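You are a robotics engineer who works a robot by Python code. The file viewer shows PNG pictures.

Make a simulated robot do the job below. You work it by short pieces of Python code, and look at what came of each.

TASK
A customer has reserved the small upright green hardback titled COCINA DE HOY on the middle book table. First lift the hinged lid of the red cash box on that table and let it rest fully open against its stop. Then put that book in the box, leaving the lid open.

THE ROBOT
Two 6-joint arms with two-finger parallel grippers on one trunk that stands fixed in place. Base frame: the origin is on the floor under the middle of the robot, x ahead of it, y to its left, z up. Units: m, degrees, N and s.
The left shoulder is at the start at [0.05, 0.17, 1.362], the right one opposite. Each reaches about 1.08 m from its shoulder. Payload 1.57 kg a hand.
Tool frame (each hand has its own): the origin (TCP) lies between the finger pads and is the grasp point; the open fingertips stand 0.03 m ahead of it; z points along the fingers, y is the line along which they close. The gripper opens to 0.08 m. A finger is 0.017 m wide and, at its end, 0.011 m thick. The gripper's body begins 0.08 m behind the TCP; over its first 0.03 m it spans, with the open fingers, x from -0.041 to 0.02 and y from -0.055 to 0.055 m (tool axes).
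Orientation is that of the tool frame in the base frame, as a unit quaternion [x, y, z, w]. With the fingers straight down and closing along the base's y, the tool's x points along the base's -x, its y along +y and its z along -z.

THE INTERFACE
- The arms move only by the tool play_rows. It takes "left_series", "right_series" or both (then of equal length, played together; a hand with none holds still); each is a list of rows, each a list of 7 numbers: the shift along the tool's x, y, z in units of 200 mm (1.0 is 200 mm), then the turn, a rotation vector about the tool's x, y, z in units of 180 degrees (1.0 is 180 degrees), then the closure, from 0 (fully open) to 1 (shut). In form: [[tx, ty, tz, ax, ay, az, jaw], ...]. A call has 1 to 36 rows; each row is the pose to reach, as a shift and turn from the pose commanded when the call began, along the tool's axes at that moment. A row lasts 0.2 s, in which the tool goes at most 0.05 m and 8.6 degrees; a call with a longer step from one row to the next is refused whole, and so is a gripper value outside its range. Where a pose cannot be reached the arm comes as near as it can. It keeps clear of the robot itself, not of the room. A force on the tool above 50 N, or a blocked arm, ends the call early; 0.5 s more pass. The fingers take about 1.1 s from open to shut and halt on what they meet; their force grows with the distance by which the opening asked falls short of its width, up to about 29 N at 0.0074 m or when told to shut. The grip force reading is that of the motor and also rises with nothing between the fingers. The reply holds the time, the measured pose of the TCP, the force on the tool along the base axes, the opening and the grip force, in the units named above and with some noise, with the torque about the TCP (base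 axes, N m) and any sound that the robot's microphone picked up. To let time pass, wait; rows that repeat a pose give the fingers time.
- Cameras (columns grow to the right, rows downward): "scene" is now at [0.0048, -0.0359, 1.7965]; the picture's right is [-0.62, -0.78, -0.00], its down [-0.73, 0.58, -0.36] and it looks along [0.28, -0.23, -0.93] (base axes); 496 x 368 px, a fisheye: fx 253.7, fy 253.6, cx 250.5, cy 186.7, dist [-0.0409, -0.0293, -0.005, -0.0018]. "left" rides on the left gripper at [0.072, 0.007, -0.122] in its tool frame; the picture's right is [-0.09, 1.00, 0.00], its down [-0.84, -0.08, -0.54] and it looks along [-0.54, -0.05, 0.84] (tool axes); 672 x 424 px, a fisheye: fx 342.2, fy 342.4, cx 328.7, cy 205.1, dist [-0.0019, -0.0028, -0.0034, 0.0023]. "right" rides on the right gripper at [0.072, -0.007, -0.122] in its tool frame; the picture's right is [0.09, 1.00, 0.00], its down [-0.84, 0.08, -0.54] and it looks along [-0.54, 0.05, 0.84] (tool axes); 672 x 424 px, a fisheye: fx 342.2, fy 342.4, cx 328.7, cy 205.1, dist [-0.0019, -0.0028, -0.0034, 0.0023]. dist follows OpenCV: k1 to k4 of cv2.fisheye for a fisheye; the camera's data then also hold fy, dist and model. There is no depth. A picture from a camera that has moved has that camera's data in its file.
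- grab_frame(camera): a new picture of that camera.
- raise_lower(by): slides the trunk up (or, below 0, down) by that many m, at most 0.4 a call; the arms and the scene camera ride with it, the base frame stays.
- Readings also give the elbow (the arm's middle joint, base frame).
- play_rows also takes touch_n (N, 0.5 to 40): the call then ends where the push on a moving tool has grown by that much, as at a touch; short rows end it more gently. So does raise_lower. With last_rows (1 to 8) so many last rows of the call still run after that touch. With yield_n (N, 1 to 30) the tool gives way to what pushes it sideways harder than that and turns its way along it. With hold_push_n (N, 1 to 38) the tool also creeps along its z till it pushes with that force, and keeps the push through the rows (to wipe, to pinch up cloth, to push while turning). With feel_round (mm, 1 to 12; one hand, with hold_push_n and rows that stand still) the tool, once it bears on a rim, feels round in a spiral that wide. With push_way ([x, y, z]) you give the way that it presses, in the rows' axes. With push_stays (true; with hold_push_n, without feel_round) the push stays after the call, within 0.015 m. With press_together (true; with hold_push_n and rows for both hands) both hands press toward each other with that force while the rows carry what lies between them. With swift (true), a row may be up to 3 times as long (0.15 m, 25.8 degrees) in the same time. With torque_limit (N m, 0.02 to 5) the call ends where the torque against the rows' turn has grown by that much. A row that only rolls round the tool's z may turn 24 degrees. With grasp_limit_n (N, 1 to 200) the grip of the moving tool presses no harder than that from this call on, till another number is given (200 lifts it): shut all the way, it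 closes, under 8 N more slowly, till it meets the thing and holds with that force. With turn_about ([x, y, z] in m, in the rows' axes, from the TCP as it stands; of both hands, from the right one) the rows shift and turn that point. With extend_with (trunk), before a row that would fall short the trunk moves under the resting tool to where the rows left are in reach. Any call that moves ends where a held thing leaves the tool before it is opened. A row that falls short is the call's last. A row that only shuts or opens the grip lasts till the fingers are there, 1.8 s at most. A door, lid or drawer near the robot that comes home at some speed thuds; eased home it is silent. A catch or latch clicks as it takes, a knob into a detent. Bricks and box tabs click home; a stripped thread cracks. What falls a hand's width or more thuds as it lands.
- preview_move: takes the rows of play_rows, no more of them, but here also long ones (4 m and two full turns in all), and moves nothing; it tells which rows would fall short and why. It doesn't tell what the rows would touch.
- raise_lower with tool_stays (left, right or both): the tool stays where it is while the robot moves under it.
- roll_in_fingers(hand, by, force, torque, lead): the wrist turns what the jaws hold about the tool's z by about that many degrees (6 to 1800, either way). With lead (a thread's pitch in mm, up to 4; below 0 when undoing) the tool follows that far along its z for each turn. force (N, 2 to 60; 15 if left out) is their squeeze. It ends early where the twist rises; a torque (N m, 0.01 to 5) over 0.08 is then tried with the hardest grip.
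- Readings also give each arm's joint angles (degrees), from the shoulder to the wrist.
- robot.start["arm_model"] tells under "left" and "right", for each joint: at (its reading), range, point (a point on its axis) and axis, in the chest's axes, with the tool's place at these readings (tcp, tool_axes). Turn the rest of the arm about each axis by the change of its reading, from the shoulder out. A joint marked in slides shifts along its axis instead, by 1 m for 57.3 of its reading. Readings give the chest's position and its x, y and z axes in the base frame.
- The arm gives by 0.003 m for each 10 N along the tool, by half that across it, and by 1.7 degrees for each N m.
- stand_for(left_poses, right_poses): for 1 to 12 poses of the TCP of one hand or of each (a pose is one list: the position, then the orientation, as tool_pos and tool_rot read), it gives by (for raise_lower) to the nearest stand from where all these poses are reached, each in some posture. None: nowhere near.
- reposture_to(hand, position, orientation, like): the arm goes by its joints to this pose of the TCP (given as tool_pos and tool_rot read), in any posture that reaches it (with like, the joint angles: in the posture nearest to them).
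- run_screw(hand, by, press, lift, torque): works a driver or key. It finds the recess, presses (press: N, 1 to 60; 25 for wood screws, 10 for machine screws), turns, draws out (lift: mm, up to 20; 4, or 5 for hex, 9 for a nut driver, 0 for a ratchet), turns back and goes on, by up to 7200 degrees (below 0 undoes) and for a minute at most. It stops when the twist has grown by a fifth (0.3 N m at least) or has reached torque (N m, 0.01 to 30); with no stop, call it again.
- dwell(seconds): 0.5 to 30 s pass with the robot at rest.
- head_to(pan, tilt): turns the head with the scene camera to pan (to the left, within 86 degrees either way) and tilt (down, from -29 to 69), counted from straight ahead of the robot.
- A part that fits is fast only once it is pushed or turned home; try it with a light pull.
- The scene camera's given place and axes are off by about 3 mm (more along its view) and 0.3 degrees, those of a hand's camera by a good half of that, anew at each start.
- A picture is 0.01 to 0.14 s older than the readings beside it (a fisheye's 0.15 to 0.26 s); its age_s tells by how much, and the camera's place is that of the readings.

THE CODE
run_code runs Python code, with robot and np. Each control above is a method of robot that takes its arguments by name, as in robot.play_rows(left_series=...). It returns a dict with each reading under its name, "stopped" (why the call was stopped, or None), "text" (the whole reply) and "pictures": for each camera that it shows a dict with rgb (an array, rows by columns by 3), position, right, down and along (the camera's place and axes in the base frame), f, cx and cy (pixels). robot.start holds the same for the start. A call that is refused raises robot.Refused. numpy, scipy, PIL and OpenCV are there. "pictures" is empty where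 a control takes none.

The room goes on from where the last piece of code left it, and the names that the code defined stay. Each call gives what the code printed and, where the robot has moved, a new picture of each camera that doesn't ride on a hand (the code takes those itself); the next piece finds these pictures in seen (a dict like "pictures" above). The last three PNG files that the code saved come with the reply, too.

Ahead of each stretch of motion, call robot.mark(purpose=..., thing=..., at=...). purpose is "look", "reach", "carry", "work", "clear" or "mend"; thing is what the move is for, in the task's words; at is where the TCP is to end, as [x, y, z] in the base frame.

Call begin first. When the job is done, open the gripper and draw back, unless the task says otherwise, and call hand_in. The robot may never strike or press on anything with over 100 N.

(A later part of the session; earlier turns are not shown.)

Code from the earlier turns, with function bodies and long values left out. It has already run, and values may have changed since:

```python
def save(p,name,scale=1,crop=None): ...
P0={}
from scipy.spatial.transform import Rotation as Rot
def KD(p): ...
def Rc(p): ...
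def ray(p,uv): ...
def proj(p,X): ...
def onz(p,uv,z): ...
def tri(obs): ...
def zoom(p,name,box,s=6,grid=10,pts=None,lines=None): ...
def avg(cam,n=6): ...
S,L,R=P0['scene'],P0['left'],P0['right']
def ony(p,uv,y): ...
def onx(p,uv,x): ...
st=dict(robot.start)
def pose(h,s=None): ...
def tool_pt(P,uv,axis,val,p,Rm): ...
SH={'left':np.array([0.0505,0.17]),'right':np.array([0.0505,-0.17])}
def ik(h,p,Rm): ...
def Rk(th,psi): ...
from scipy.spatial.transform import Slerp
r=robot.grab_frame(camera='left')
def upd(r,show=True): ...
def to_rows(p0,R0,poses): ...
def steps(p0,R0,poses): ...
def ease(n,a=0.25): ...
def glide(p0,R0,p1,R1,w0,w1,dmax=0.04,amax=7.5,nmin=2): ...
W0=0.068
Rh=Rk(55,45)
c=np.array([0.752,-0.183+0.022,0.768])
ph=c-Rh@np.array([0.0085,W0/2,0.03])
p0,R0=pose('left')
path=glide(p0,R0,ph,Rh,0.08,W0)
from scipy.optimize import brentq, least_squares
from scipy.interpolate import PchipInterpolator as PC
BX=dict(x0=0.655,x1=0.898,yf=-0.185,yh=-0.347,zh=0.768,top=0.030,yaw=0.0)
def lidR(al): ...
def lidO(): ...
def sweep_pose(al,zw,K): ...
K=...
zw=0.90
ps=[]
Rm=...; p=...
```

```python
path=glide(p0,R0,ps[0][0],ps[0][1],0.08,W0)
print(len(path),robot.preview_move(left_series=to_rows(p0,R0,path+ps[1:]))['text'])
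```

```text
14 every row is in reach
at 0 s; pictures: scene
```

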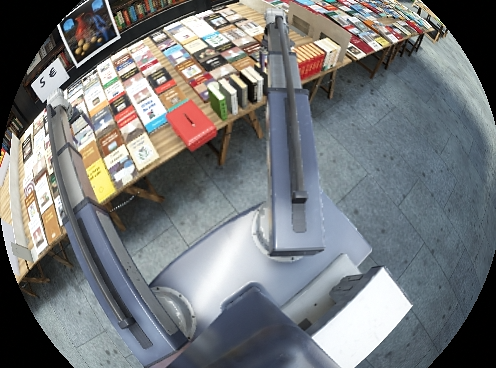

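```python
Rh=Rk(50,50.7); c=np.array([0.752,-0.183+0.022,0.768]); ph=c-Rh@np.array([0.0085,W0/2,0.03])
p0,R0=pose('left')
path=glide(p0,R0,ph,Rh,0.08,W0)
robot.mark(purpose='reach',thing='hinged lid of the red cash box',at=[0.734,-0.185,0.81])
upd(robot.play_rows(left_series=to_rows(p0,R0,path)))
print(path[-1][0],Rot.from_matrix(path[-1][1]).as_quat())
upd(robot.raise_lower(by=-0.38))
P1={c:avg(c,4) for c in ['scene','left','right']}; st1=dict(st)
for c in P1: save(P1[c],c+'.png',2)
```

```text
t: 3.9
left_tool_pos: [0.7326, -0.1642, 1.2734]
left_tool_rot: [-0.181, 0.818, -0.381, 0.391]
left_ft_force: [-0.9, 0.5, -1.0]
left_ft_torque: [0.01, -0.01, -0.03]
left_grip_width: 0.0691
left_grip_force: 0.0
left_joint angles: [-23.8, 0.0, 4.1, 5.0, 18.0, -25.0, 37.1]
left_elbow: [0.4669, -0.0144, 1.362]
right_tool_pos: [0.5698, -0.5904, 1.1405]
right_tool_rot: [0.0, 1.0, 0.001, -0.001]
right_ft_force: [-1.0, -0.2, -0.6]
right_ft_torque: [-0.01, -0.01, 0.01]
right_grip_width: 0.0798
right_grip_force: 0.0
right_joint angles: [38.9, 0.0, 7.0, 8.2, 0.0, -90.1, -38.9]
right_elbow: [0.4874, -0.5269, 1.3628]
left joints allow a turn about the tool's z of: [200.0, -130.0]
trunk travel left (down, up): [-0.867, 0.103]
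chest position: [0.0017, -0.001, 1.3608]
chest axes: [[1.0, 0.0, -0.0004], [0.0, 1.0, 0.0009], [0.0004, -0.0009, 1.0]]
head pan, tilt: [-38.6, 68.8]
[ 0.7342 -0.1633  1.2712] [-0.1809  0.819  -0.3819  0.388 ]
t: 8.5
left_tool_pos: [0.7333, -0.163, 0.8917]
left_tool_rot: [-0.181, 0.818, -0.381, 0.391]
left_ft_force: [-0.3, 0.1, -0.8]
left_ft_torque: [-0.04, -0.03, 0.0]
left_grip_width: 0.0691
left_grip_force: 0.1
left_joint angles: [-23.8, 0.0, 4.1, 5.0, 18.0, -25.0, 37.1]
left_elbow: [0.4682, -0.0161, 0.9854]
right_tool_pos: [0.5683, -0.5889, 0.7602]
right_tool_rot: [0.0, 1.0, 0.001, -0.001]
right_ft_force: [-0.3, -0.3, 0.3]
right_ft_torque: [0.01, -0.01, -0.01]
right_grip_width: 0.0798
right_grip_force: 0.1
right_joint angles: [39.0, 0.0, 7.0, 8.2, 0.0, -90.1, -39.0]
right_elbow: [0.4887, -0.5279, 0.9798]
trunk travel left (down, up): [-0.487, 0.483]
chest position: [0.001, 0.0002, 0.981]
chest axes: [[1.0, 0.0, -0.0004], [0.0, 1.0, 0.0009], [0.0004, -0.0009, 1.0]]
head pan, tilt: [-38.6, 68.8]
at 9 s; pictures: scene, scene.png, left.png, right.png
```

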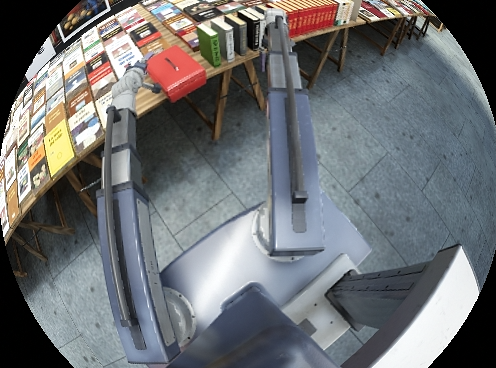

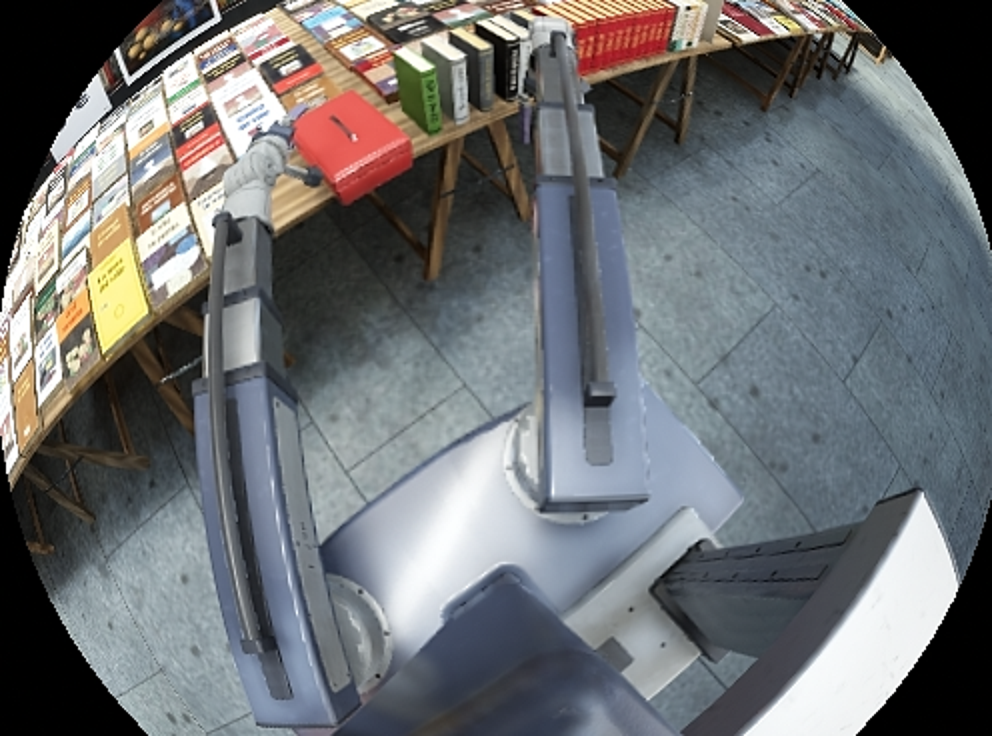

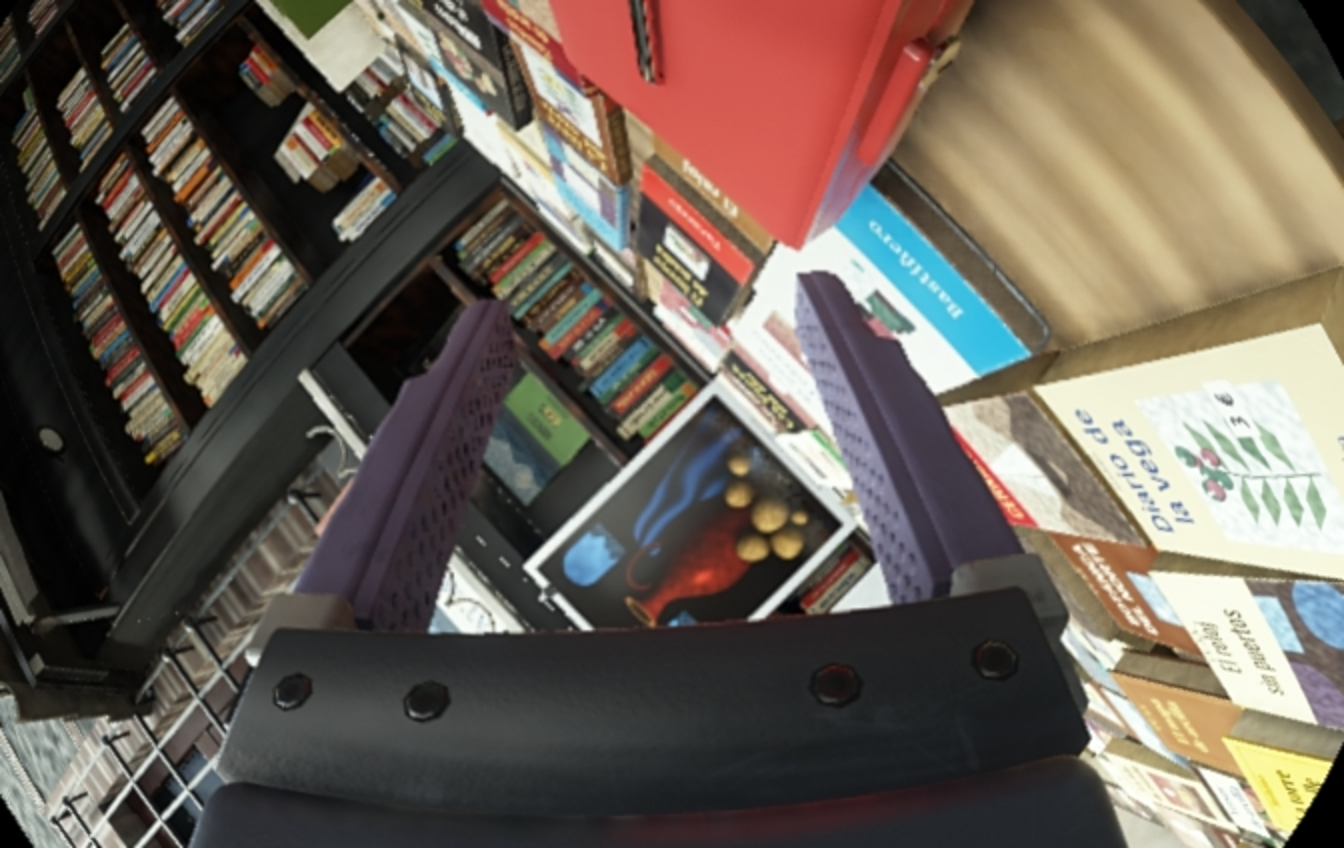

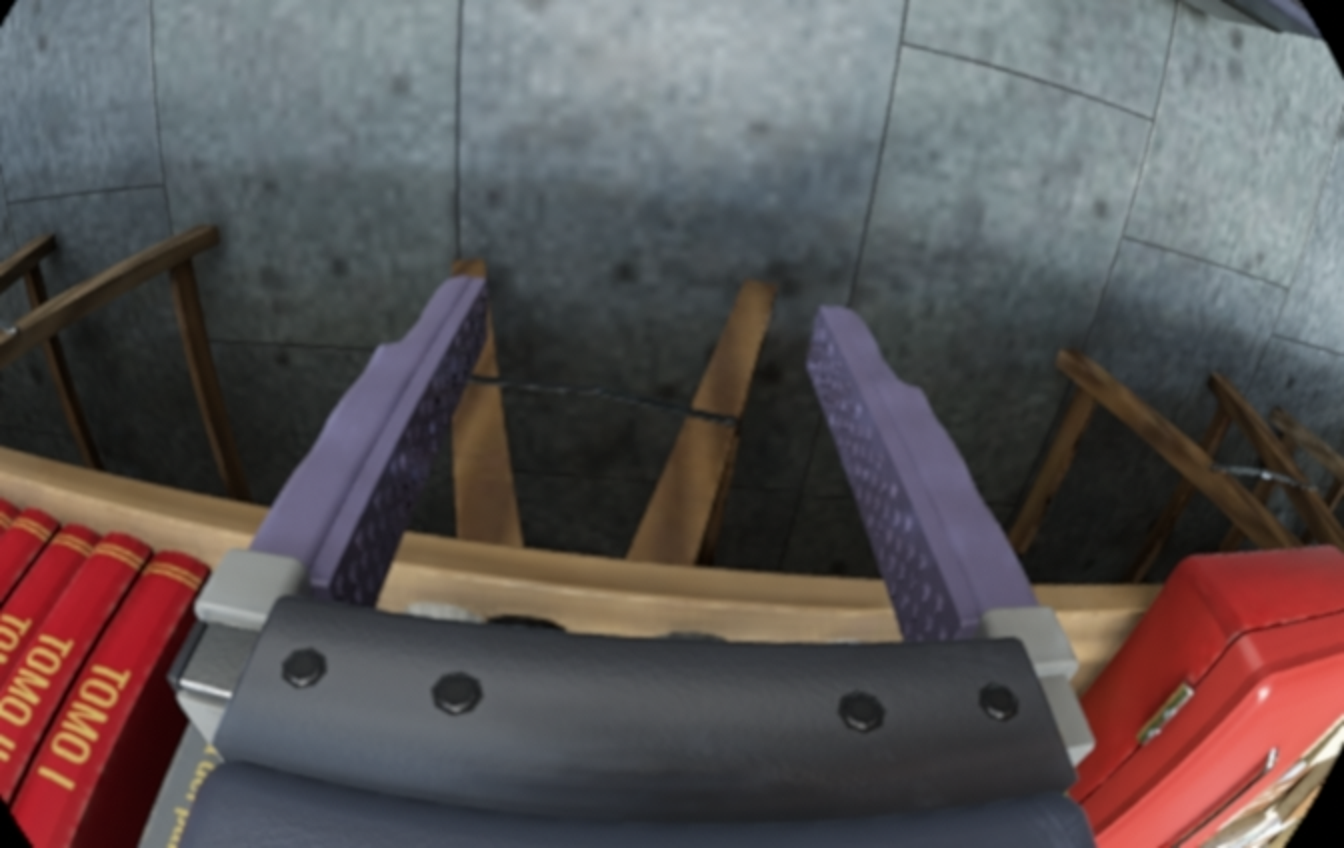

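```python
S1,L1,R1=P1['scene'],P1['left'],P1['right']
zoom(L1,'a.png',(370,0,500,135),8)
zoom(R1,'b.png',(525,260,672,424),6)
zoom(S1,'c.png',(135,10,265,110),9)
```

```text
at 9 s; pictures: a.png, b.png, c.png
```

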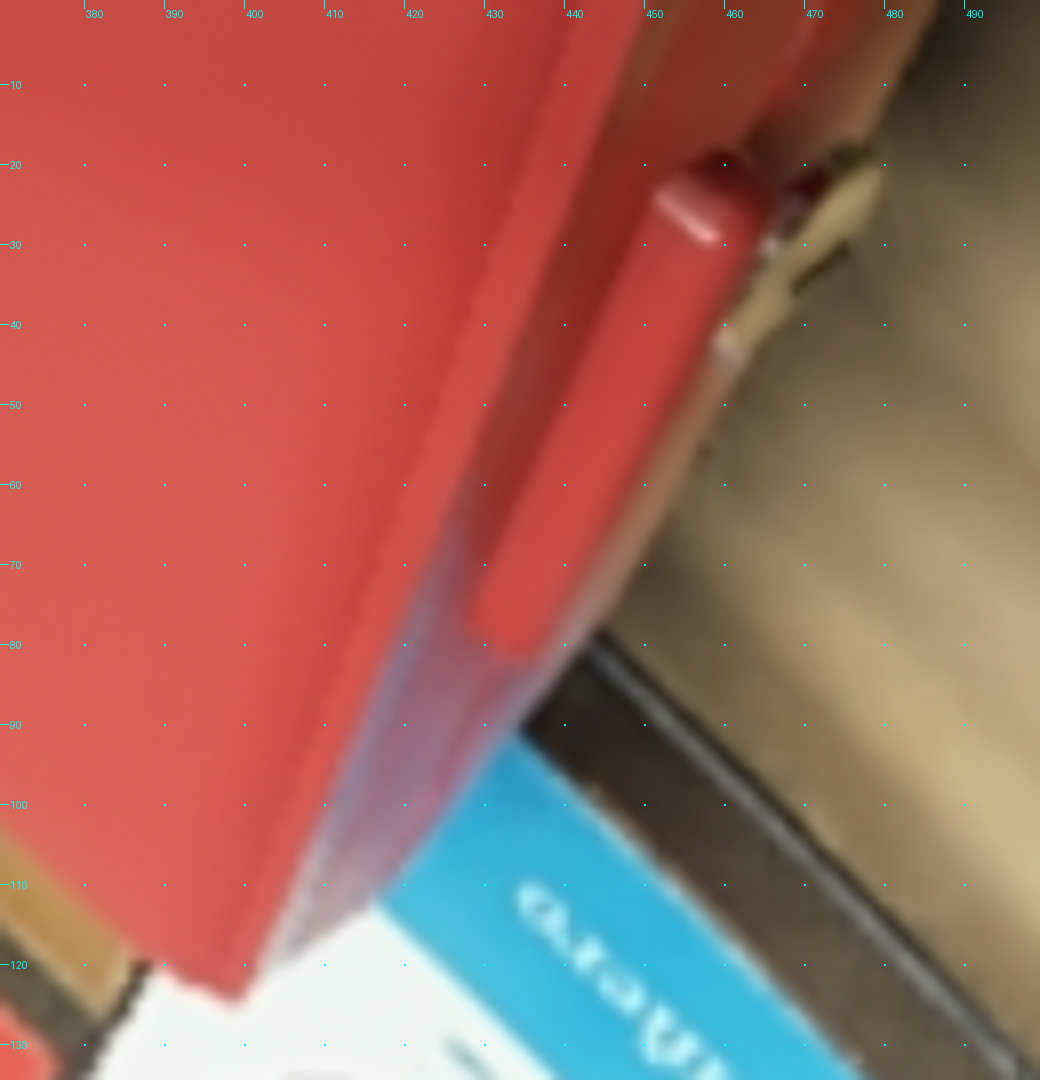

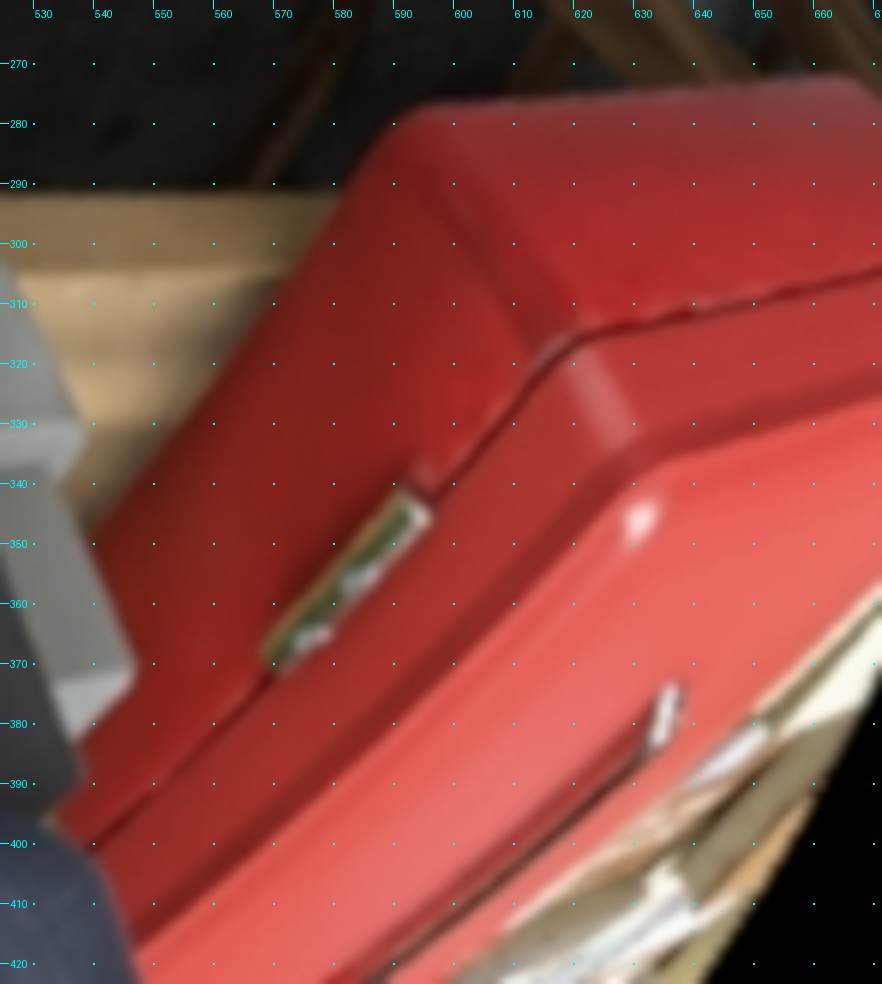

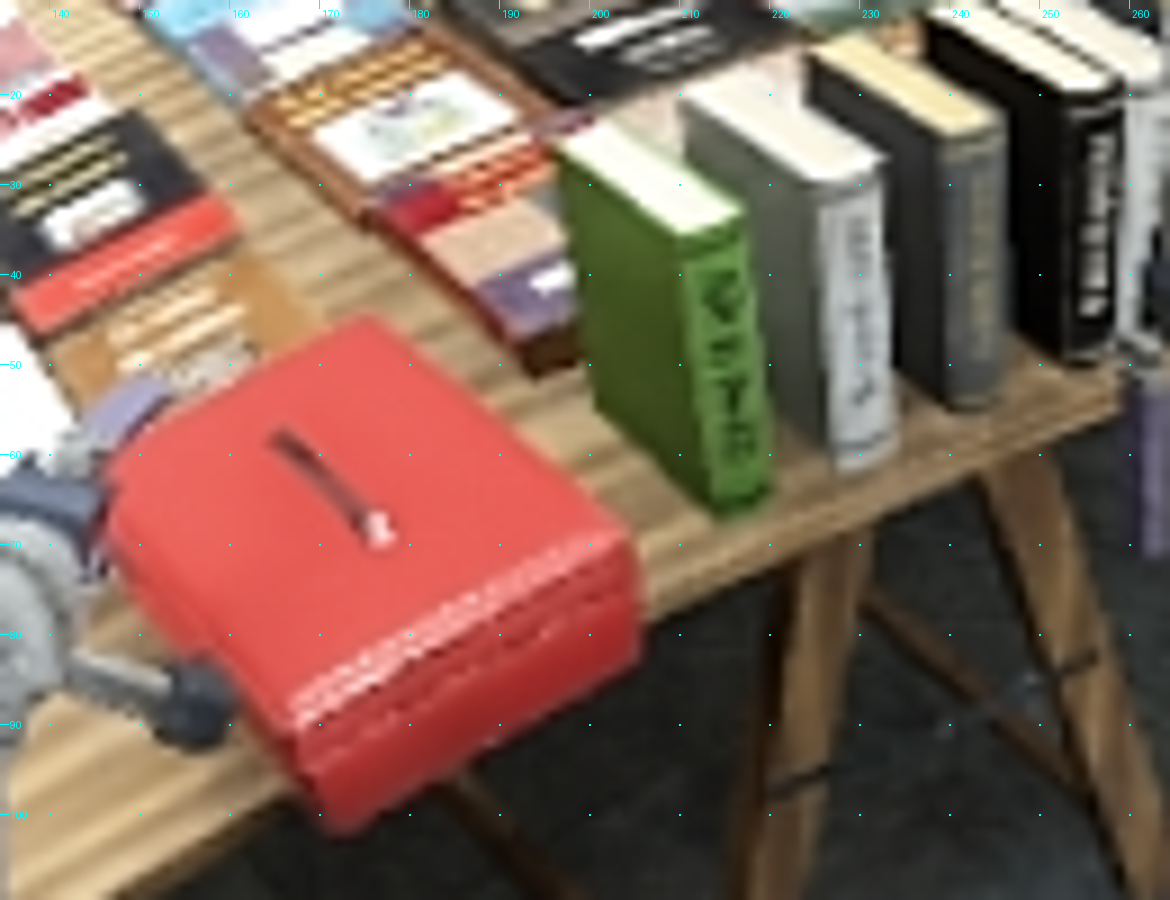

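```python
PICS={'S0':('scene',S),'L0':('left',L),'R0':('right',R),'S1':('scene',S1),'L1':('left',L1),'R1':('right',R1)}
def nomcam(h):
    s=1 if h=='left' else -1
    P=dict(P0[h]); p,Rm=pose(h,robot.start)
    P['position']=np.array([0.072,0.007*s,-0.122])
    for k in ['right','down','along']: P[k]=Rm.T@P0[h][k]
    return P
TC={h:nomcam(h) for h in ('left','right')}
def corr(P,c):
    Q=dict(P); M=Rc(P); Q['position']=np.array(P['position'])+M@c[:3]; M=M@Rot.from_rotvec(c[3:]).as_matrix()
    Q['right'],Q['down'],Q['along']=M.T; return Q
FING=[('left',(1,-1),0.0798,(242,151)),('left',(-1,-1),0.0798,(248,180)),('left',(1,1),0.0798,(409,135)),('left',(-1,1),0.0798,(408.5,165)),
      ('right',(1,-1),0.0798,(242.5,138.5)),('right',(1,1),0.0798,(409,153)),('right',(-1,1),0.0798,(402.5,182))]
PTS={'hn':{'S0':(194,125.5),'L0':(61,73),'R0':(507.5,183),'S1':(177,69.5),'R1':(636.5,373.5)},
 'hf':{'S0':(183.5,113),'L0':(78,132),'R0':(490,235),'S1':(165.5,58)},
 'blue':{'L0':(200,140),'R0':(538,247),'L1':(516,177)},
 'key':{'L0':(121,83.5),'L1':(472,32.5)},
 'hingeN':{'R0':(465,151),'R1':(594,343)},'hingeF':{'R0':(459,174),'R1':(569.5,370.5)},
 'bk_far_m':{'S0':(211,83),'R0':(400.5,264),'S1':(201.5,22.5)},'bk_far_p':{'S0':(206.5,86),'R0':(419,265),'S1':(195.5,25.5)},
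 'gr_far_p':{'S0':(218,80),'R0':(378,262),'S1':(210,20)},'gr_near':{'S0':(234,93),'R0':(388,188),'S1':(229,29)},
 'bk_bot':{'S0':(224,120),'R0':(409,145),'S1':(217,66.5)},'gr_bot':{'S0':(235,114),'R0':(371,139),'S1':(231,61)},
 'lipN':{'L0':(106.5,68.7),'L1':(456,26)},'lipF':{'L0':(116,107.7),'L1':(431,80.5)}}
# box lines: name -> (point, dir) in box frame (origin near/back corner), params: x0,yb,yaw,Lx,Wy,zseam,zbot
LN={'seamF':[('L0',(102.5,46)),('L0',(107.3,64)),('L0',(120,113)),('L0',(126,137)),('L1',(470,3)),('L1',(464,15)),('L1',(428,92))],
 'seamB':[('R1',(610,327)),('R1',(600,340)),('R1',(565,376.5)),('R1',(541,400))],
 'seamN':[('R1',(626,314.3)),('R1',(648,309.5)),('R1',(670,304.5))],
 'botB':[('R1',(583,291)),('R1',(560,323)),('R1',(541,347)),('R0',(459,137)),('R0',(449,178))],
 'botN':[('R1',(602,276)),('R1',(660,272)),('R0',(475,126)),('R0',(525,135.5)),('S1',(180,97.5)),('S1',(200,85.5)),('S0',(196,148.5)),('S0',(212,138))],
 'botF':[('L1',(486,1)),('L1',(443.5,78)),('L1',(422,105)),('L0',(113.5,28)),('L0',(117,42)),('L0',(135,117))],
 'vertNF':[('S0',(0,0))][:0],
 'topFar':[('L1',(370,103)),('L1',(386,117.5)),('L0',(85,166.5)),('L0',(115,160.5)),('S1',(160,52)),('S0',(175,108))]}
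def boxline(b,name):
    x0,yb,yaw,Lx,Wy,zs,zb,zt,ins=b; Rz=Rot.from_euler('z',yaw).as_matrix(); O=np.array([x0,yb,0])
    ex,ey=Rz[:,0],Rz[:,1]; Z=np.array([0,0,1.])
    return {'seamF':(O+Wy*ey+zs*Z,ex),'seamB':(O+zs*Z,ex),'seamN':(O+zs*Z,ey),'botB':(O+ins*ey+zb*Z,ex),'botN':(O+ins*ex+zb*Z,ey),'botF':(O+(Wy-ins)*ey+zb*Z,ex),'topFar':(O+(Lx-0.003)*ex+zt*Z,ey)}[name]
def bundle(show=True):
    cams=['scene','left','right']; pn=list(PICS); qn=list(PTS)
    X0=[tri([(PICS[k][1],uv) for k,uv in PTS[q].items()])[0] for q in qn]
    b0=np.array([0.655,-0.345,0,0.243,0.16,0.768,0.72,0.797,0.001])
    v0=np.concatenate([np.zeros(18+6*len(pn)),b0,[0,0],np.ravel(X0)])
    def unpack(v):
        C=dict(zip(cams,v[:18].reshape(3,6))); E=v[18:18+6*len(pn)].reshape(-1,6); i=18+6*len(pn)
        Q={k:corr(PICS[k][1],C[PICS[k][0]]+E[j]) for j,k in enumerate(pn)}
        return C,E,Q,v[i:i+9],v[i+9:i+11],dict(zip(qn,v[i+11:].reshape(-1,3)))
    def res(v,lab=None):
        C,E,Q,b,fg,X=unpack(v); r=[]
        r+=list(C['scene']/np.array([.003]*3+[.005]*3))
        for h in ('left','right'): r+=list(C[h]/np.array([.0015]*3+[.003]*3))
        r+=list((E/np.array([.0006]*3+[.001]*3)).ravel()); r+=list(fg/0.001); r+=[(b[8]-0.001)/0.001,(b[7]-b[5]-0.028)/0.004]
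        for h,(sx,sy),w,uv in FING:
            e=proj(corr(TC[h],C[h]),[sx*0.0085,sy*(w/2+fg[0]),0.03+fg[1]])[0]-uv; r+=list(e/1.0)
            if lab is not None: lab.append((h,np.round(e,1)))
        for q in qn:
            for k,uv in PTS[q].items():
                e=proj(Q[k],X[q])[0]-uv; r+=list(e/0.7)
                if lab is not None and abs(e).max()>1: lab.append((q,k,np.round(e,1)))
        for n,ob in LN.items():
            for k,uv in ob:
                a,t=boxline(b,n); o,d=ray(Q[k],uv); nn=np.cross(a-o,t); e=d@nn/np.linalg.norm(nn)*Q[k]['f']; r.append(e/0.7)
                if lab is not None and abs(e)>1: lab.append((n,k,round(e,1)))
        return np.array(r)
    s=least_squares(res,v0,x_scale=0.002,loss='soft_l1',f_scale=1.5,max_nfev=25)
    lab=[]; res(s.x,lab); C,E,Q,b,fg,X=unpack(s.x)
    if show:
        print(lab); print(C); print('box',b,'yaw deg',np.degrees(b[2]),'fg',fg)
        for q in X: print(q,X[q])
    return C,Q,b,X
CC,Q,bb,XX=bundle()
```

```text
[('left', array([-0.3, -0.8])), ('left', array([0.6, 0.1])), ('left', array([-0.2,  0.2])), ('left', array([-0.1,  1.3])), ('right', array([-0. ,  0.4])), ('right', array([ 0.1, -0.8])), ('right', array([0.2, 0. ])), ('seamF', 'L0', np.float64(1.0)), ('seamF', 'L1', np.float64(-2.4)), ('botF', 'L1', np.float64(4.5))]
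{'scene': array([ 0.0007,  0.0014, -0.0003, -0.0008,  0.0023, -0.0005]), 'left': array([-0.0003,  0.0012,  0.0005, -0.0018,  0.0057,  0.0039]), 'right': array([ 0.002 ,  0.0003, -0.0003, -0.0007,  0.0012,  0.0035])}
box [ 0.6507 -0.3471 -0.0072  0.2505  0.167   0.7697  0.7183  0.7935  0.0053] yaw deg -0.41344448726888755 fg [0.0011 0.0002]
hn [ 0.7228 -0.2639  0.7974]
hf [ 0.8311 -0.2624  0.8004]
blue [ 0.9099 -0.0632  0.7337]
key [ 0.7781 -0.1777  0.7465]
hingeN [ 0.6878 -0.3491  0.7682]
hingeF [ 0.7307 -0.3479  0.7682]
bk_far_m [ 0.8362 -0.4522  0.8831]
bk_far_p [ 0.8355 -0.4227  0.8839]
gr_far_p [ 0.8313 -0.4889  0.8855]
gr_near [ 0.7056 -0.4973  0.8847]
bk_bot [ 0.7119 -0.4298  0.711 ]
gr_bot [ 0.7094 -0.4987  0.7073]
lipN [ 0.7441 -0.1794  0.7784]
lipF [ 0.8119 -0.1788  0.7789]
at 9 s; pictures: none, as the robot has not moved
```

```python
def Cpt(s=None):
    s=s or st; p,Rm=pose('left',s); return p+Rm@np.array([0.0085,s['left_grip_width']/2+0.0005,0.03])
print(Cpt())
upd(robot.raise_lower(by=float(0.761-Cpt()[2])))
print(Cpt())
P2={c:avg(c,4) for c in ['scene','left','right']}; st2=dict(st)
L2=P2['left']
save(L2,'left.png',2); zoom(corr(L2,CC['left']),'a.png',(330,60,450,180),8,pts=[Cpt(),XX['lipN'],XX['lipF'],XX['key']]); save(P2['right'],'right.png',1.5)
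```

```text
[ 0.7513 -0.1599  0.8485]
t: 10.1
left_tool_pos: [0.7332, -0.1627, 0.8054]
left_tool_rot: [-0.18, 0.818, -0.381, 0.39]
left_ft_force: [0.5, -0.9, 0.8]
left_ft_torque: [0.0, 0.03, 0.0]
left_grip_width: 0.0691
left_grip_force: 0.1
left_joint angles: [-23.8, 0.0, 4.1, 5.0, 18.0, -25.1, 37.1]
left_elbow: [0.4691, -0.0164, 0.8946]
right_tool_pos: [0.5686, -0.5895, 0.6741]
right_tool_rot: [0.0, 1.0, 0.001, -0.001]
right_ft_force: [0.4, 0.1, -0.5]
right_ft_torque: [0.01, -0.01, 0.01]
right_grip_width: 0.0798
right_grip_force: 0.1
right_joint angles: [38.9, 0.0, 7.0, 8.3, 0.0, -90.1, -38.9]
right_elbow: [0.4909, -0.525, 0.8908]
trunk travel left (down, up): [-0.399, 0.571]
chest position: [0.0001, -0.0003, 0.8939]
chest axes: [[1.0, 0.0, -0.0004], [0.0, 1.0, 0.0009], [0.0004, -0.0009, 1.0]]
head pan, tilt: [-38.6, 68.8]
[ 0.7512 -0.1597  0.7622]
at 10 s; pictures: scene, left.png, a.png, right.png
```

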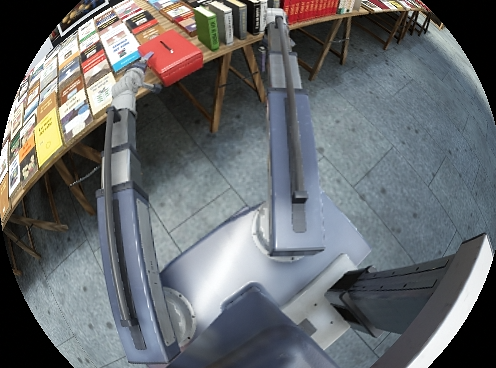

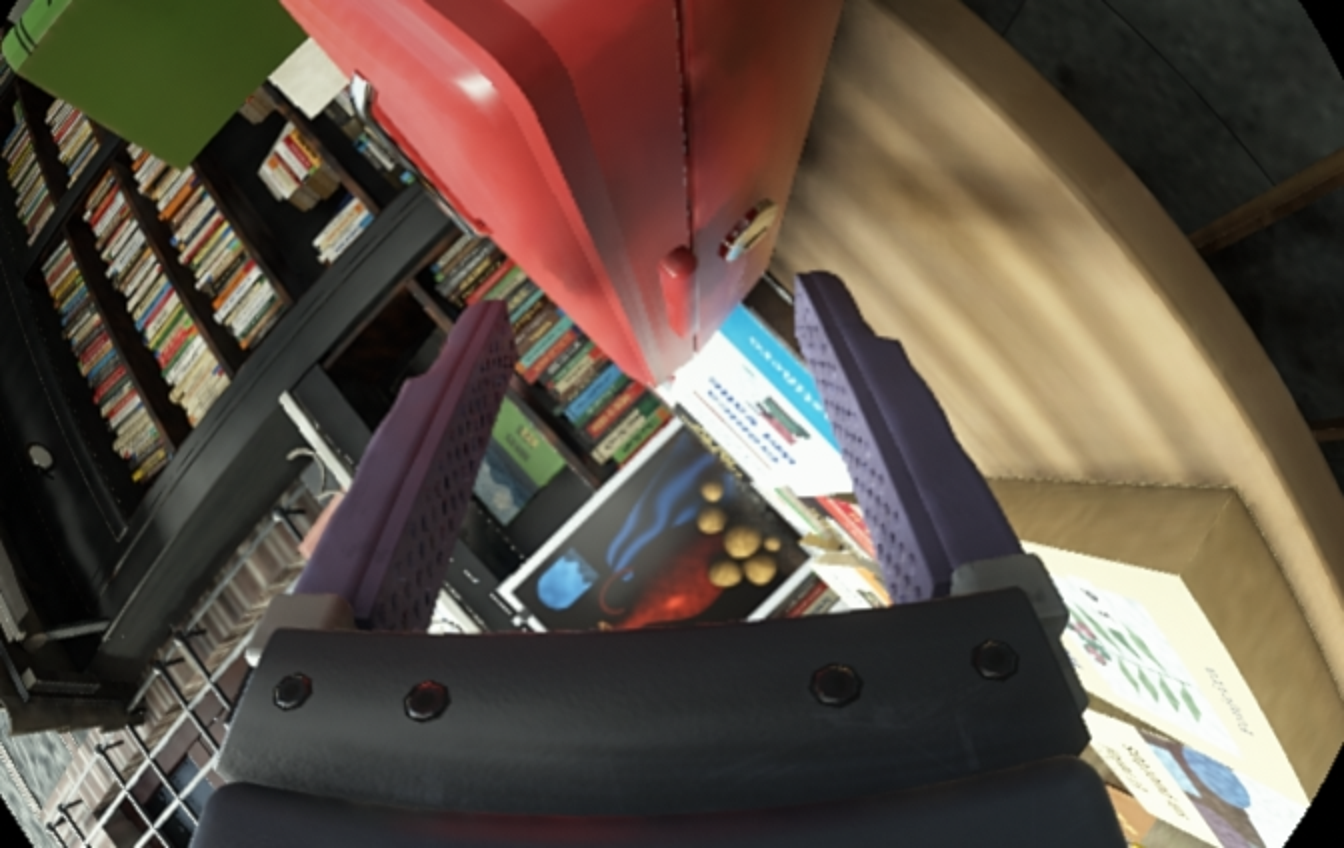

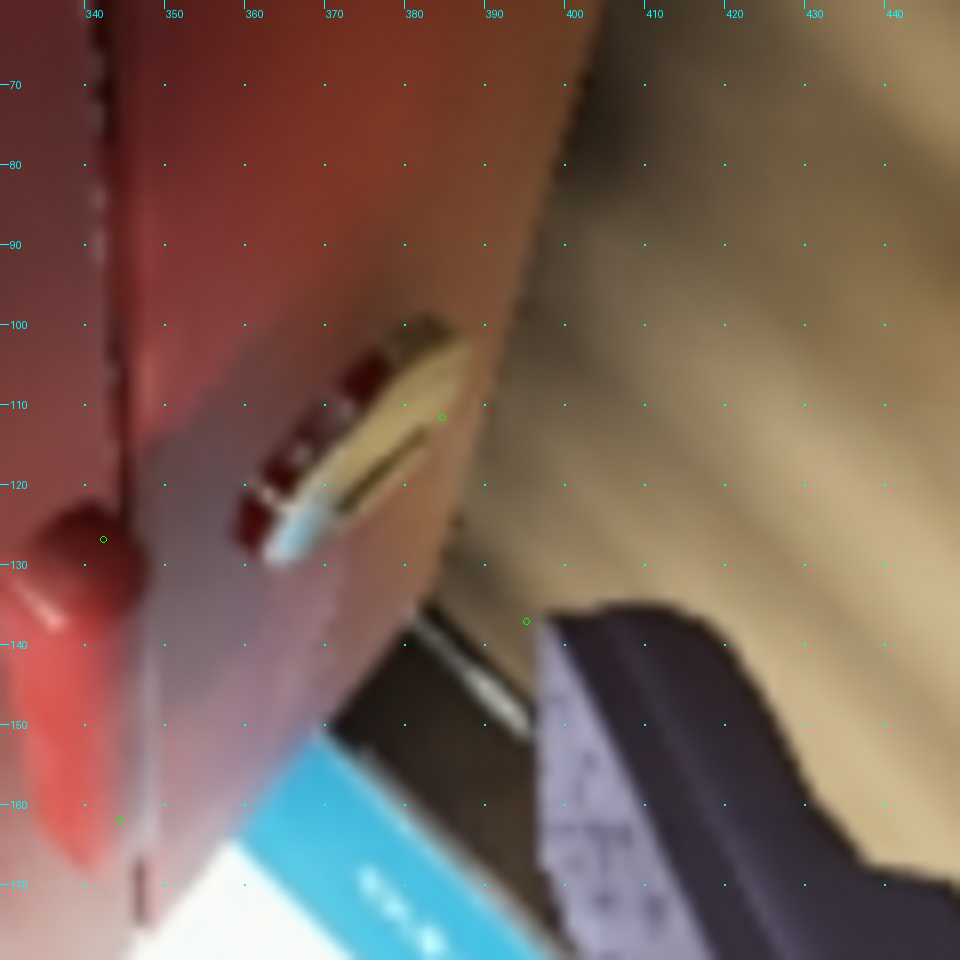

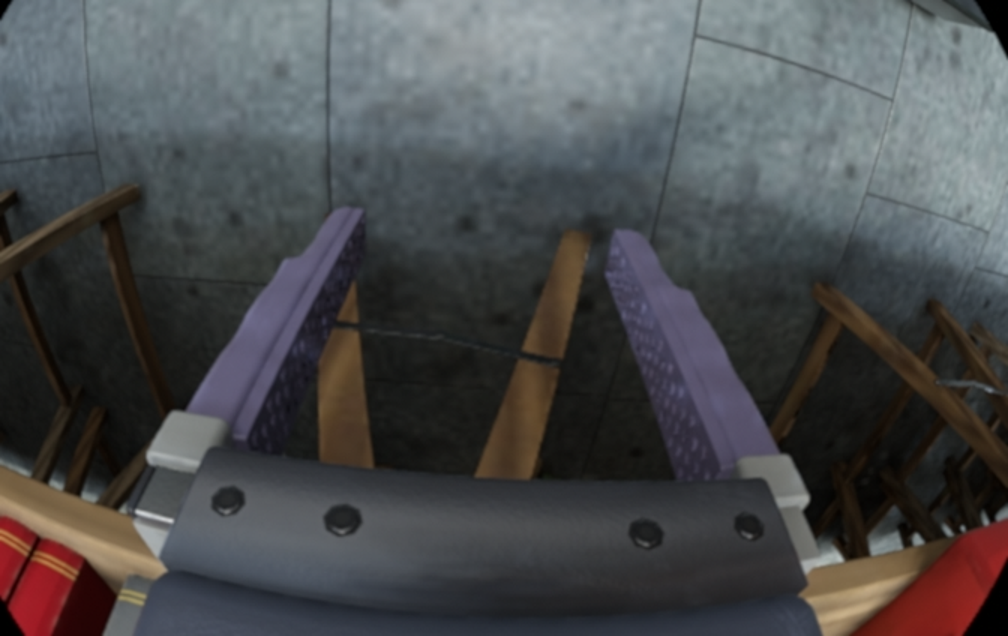

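```python
PICS['L2']=('left',L2)
PTS['key']['L2']=(377,118); PTS['lipN']['L2']=(334,134); PTS['lipF']['L2']=(338,166)
PTS['hn']['L2']=(179,36); PTS['bk_far_p']['L2']=(90,85.5)
FING+=[('left',(1,1),0.0691,(397,136)),('left',(-1,1),0.0691,(396.7,168))]
LN['seamF']=[o for o in LN['seamF'] if o!=('L1',(428,92))]+[('L2',(342.3,70)),('L2',(345,118)),('L2',(347,171)),('L2',(338.5,10))]
LN['botF']=[o for o in LN['botF'] if o!=('L1',(422,105))]+[('L2',(404.5,62)),('L2',(385,128))]
CC,Q,bb,XX=bundle()
zoom(Q['L2'],'a.png',(315,105,375,180),14,grid=5,pts=[XX['lipN'],XX['lipF'],XX['key']])
zoom(Q['L2'],'b.png',(0,0,260,140),5)
```

```text
[('left', array([-0.8, -0.2])), ('left', array([0.2, 0.6])), ('left', array([-0.6,  0.3])), ('left', array([-0.5,  1.5])), ('right', array([0.7, 0.3])), ('right', array([-0.3, -0.7])), ('right', array([-0.3, -0.2])), ('left', array([0.6, 0. ])), ('left', array([ 1. , -0.7])), ('blue', 'L0', array([-1.5,  0.4])), ('blue', 'L1', array([1.1, 0.1])), ('seamF', 'L0', np.float64(1.5))]
{'scene': array([ 0.0011,  0.001 , -0.0007, -0.0002,  0.0032, -0.0007]), 'left': array([ 0.0009,  0.001 ,  0.0005, -0.0011,  0.0001,  0.0052]), 'right': array([ 0.0016,  0.0003, -0.0016, -0.0013,  0.003 ,  0.002 ])}
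box [ 0.6487 -0.3485 -0.0028  0.2501  0.1683  0.7727  0.7214  0.7957  0.0054] yaw deg -0.16148459766311166 fg [0.0012 0.0004]
hn [ 0.7202 -0.265   0.8003]
hf [ 0.8285 -0.2628  0.8031]
blue [ 0.907  -0.0649  0.737 ]
key [ 0.7746 -0.177   0.751 ]
hingeN [ 0.6861 -0.3495  0.7707]
hingeF [ 0.7289 -0.3482  0.7707]
bk_far_m [ 0.8338 -0.4523  0.886 ]
bk_far_p [ 0.8323 -0.4228  0.8884]
gr_far_p [ 0.8289 -0.4888  0.8885]
gr_near [ 0.7039 -0.4974  0.8873]
bk_bot [ 0.7101 -0.4301  0.7143]
gr_bot [ 0.7077 -0.4988  0.7106]
lipN [ 0.7418 -0.1787  0.7814]
lipF [ 0.8091 -0.1789  0.7817]
at 10 s; pictures: a.png, b.png
```

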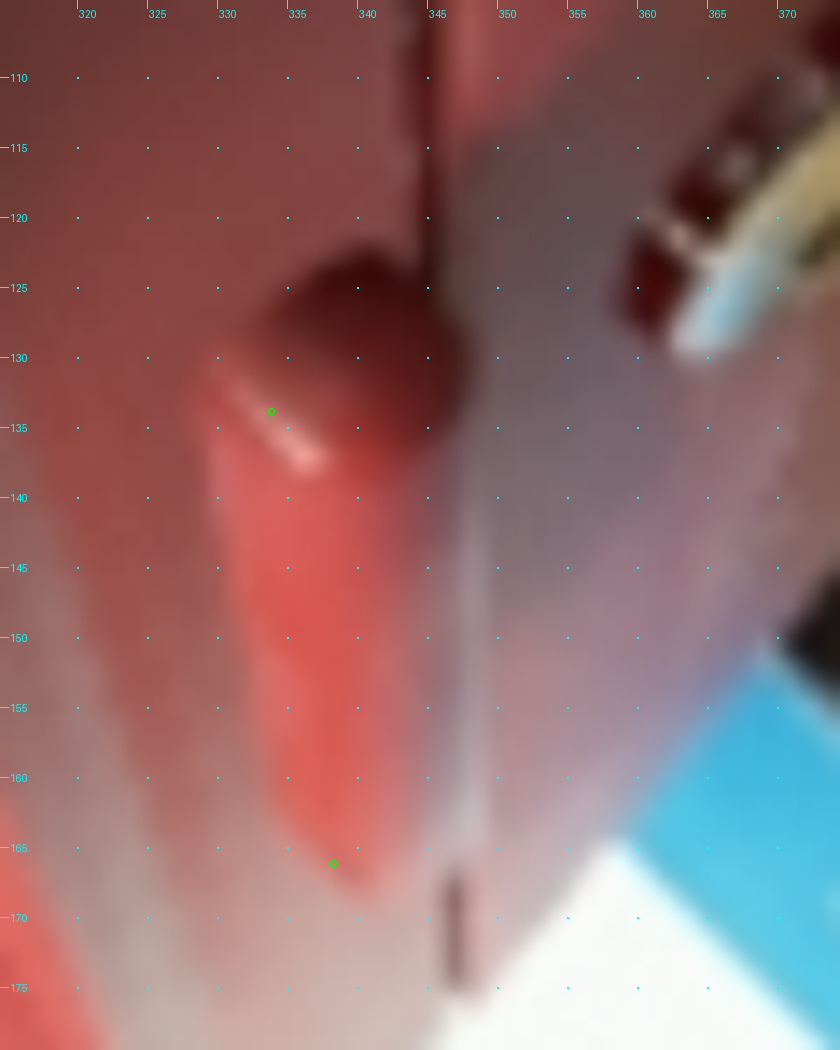

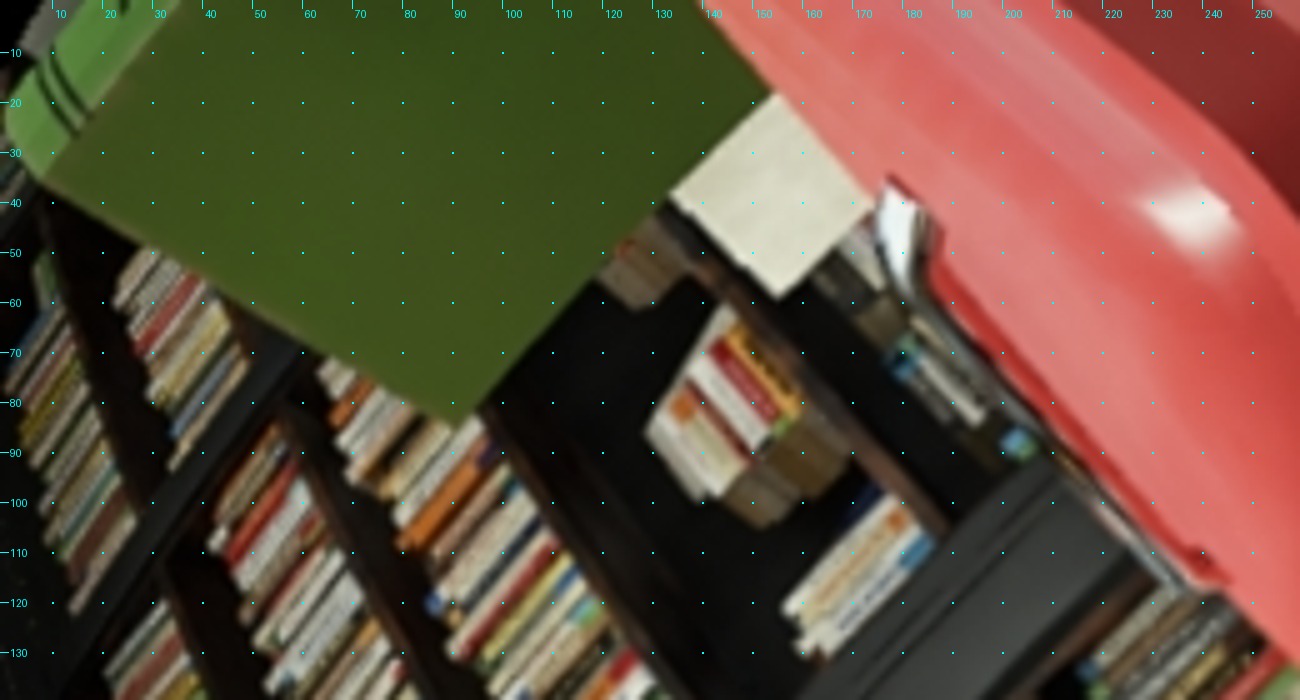

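```python
for n,uv in [('root bot',(341.5,121)),('outer bot',(349,130)),('outer top',(338,140.5)),('root top',(328.5,130))]: print(n,onx(Q['L2'],uv,0.742))
print('finger',onx(Q['L2'],(397,136),0.7512),Cpt())
print('seam',onx(Q['L2'],(345,121),0.742),onx(Q['L2'],(345,121),0.745))
print('book near top',ony(Q['L2'],(7,36),-0.4228))
```

```text
root bot [ 0.742  -0.1808  0.7745]
outer bot [ 0.742  -0.1752  0.7752]
outer top [ 0.742  -0.1752  0.7823]
root top [ 0.742  -0.1819  0.7817]
finger [ 0.7512 -0.159   0.7586] [ 0.7512 -0.1597  0.7622]
seam [ 0.742  -0.1796  0.7733] [ 0.745  -0.1804  0.7726]
book near top [ 0.7163 -0.4228  0.8911]
at 10 s; pictures: none, as the robot has not moved
```

```python
def tool_from_cam(h,Qp):
    T=corr(TC[h],CC[h]); U,_,Vt=np.linalg.svd(Rc(Qp)@Rc(T).T); Rm=U@Vt
    return np.array(Qp['position'])-Rm@T['position'],Rm
pL,RL=tool_from_cam('left',Q['L2']); print(pL,pose('left')[0],ik('left',pL,RL))
cor=np.array([0.0085,0.0691/2+0.0016,0.0304]); print(pL+RL@cor)
zw=ik('left',pL,RL)[2]
Ct=np.array([0.7515,-0.1797,0.7665])
psi=brentq(lambda ps:(Ct-Rk(49,ps)@(cor+[0,0,0.22]))[2]-zw,20,90); R1_=Rk(49,psi); p1=Ct-R1_@cor
print(psi,ik('left',p1,R1_))
path=glide(pL,RL,p1,R1_,W0,W0,nmin=5)
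robot.mark(purpose='reach',thing='hinged lid of the red cash box',at=[float(v) for v in p1])
upd(robot.play_rows(left_series=to_rows(pL,RL,path),touch_n=3))
cmdL=(path[-1][0],path[-1][1]); print(cmdL[0])
L3=avg('left',4); Q3=corr(L3,CC['left'])
zoom(Q3,'a.png',(350,90,450,180),10,grid=5,pts=[XX['lipN'],XX['lipF'],XX['key']]); save(L3,'left.png',2)
```

```text
[ 0.7324 -0.1619  0.8024] [ 0.7332 -0.1627  0.8054] [-23.7397   0.5586   0.8911 -18.2407  25.1263 -36.8585]
[ 0.7508 -0.1584  0.7582]
55.62806123687464 [-27.6448   0.5634   0.8911   0.8556  21.742  -55.2616]
t: 11.7
left_tool_pos: [0.732, -0.1858, 0.8121]
left_tool_rot: [-0.194, 0.805, -0.367, 0.423]
left_ft_force: [-0.1, 2.0, -1.4]
left_ft_torque: [0.07, 0.04, 0.05]
left_grip_width: 0.0693
left_grip_force: 0.9
left_joint angles: [-27.6, 0.0, 4.2, 5.2, -0.5, -21.7, 55.0]
left_elbow: [0.4615, -0.0461, 0.894]
right_tool_pos: [0.5686, -0.5895, 0.6741]
right_tool_rot: [0.0, 1.0, 0.001, -0.001]
right_ft_force: [0.5, 0.0, -0.2]
right_ft_torque: [0.01, 0.0, -0.02]
right_grip_width: 0.0798
right_grip_force: 0.0
right_joint angles: [38.9, 0.0, 7.0, 8.3, 0.0, -90.1, -38.9]
right_elbow: [0.4909, -0.525, 0.8908]
left joints allow a turn about the tool's z of: [230.0, -110.0]
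trunk travel left (down, up): [-0.399, 0.571]
chest position: [0.0001, -0.0003, 0.8938]
chest axes: [[1.0, 0.0001, -0.0003], [-0.0001, 1.0, 0.0009], [0.0003, -0.0009, 1.0]]
head pan, tilt: [-38.6, 68.8]
[ 0.7312 -0.1852  0.8096]
at 12 s; pictures: scene, a.png, left.png
```

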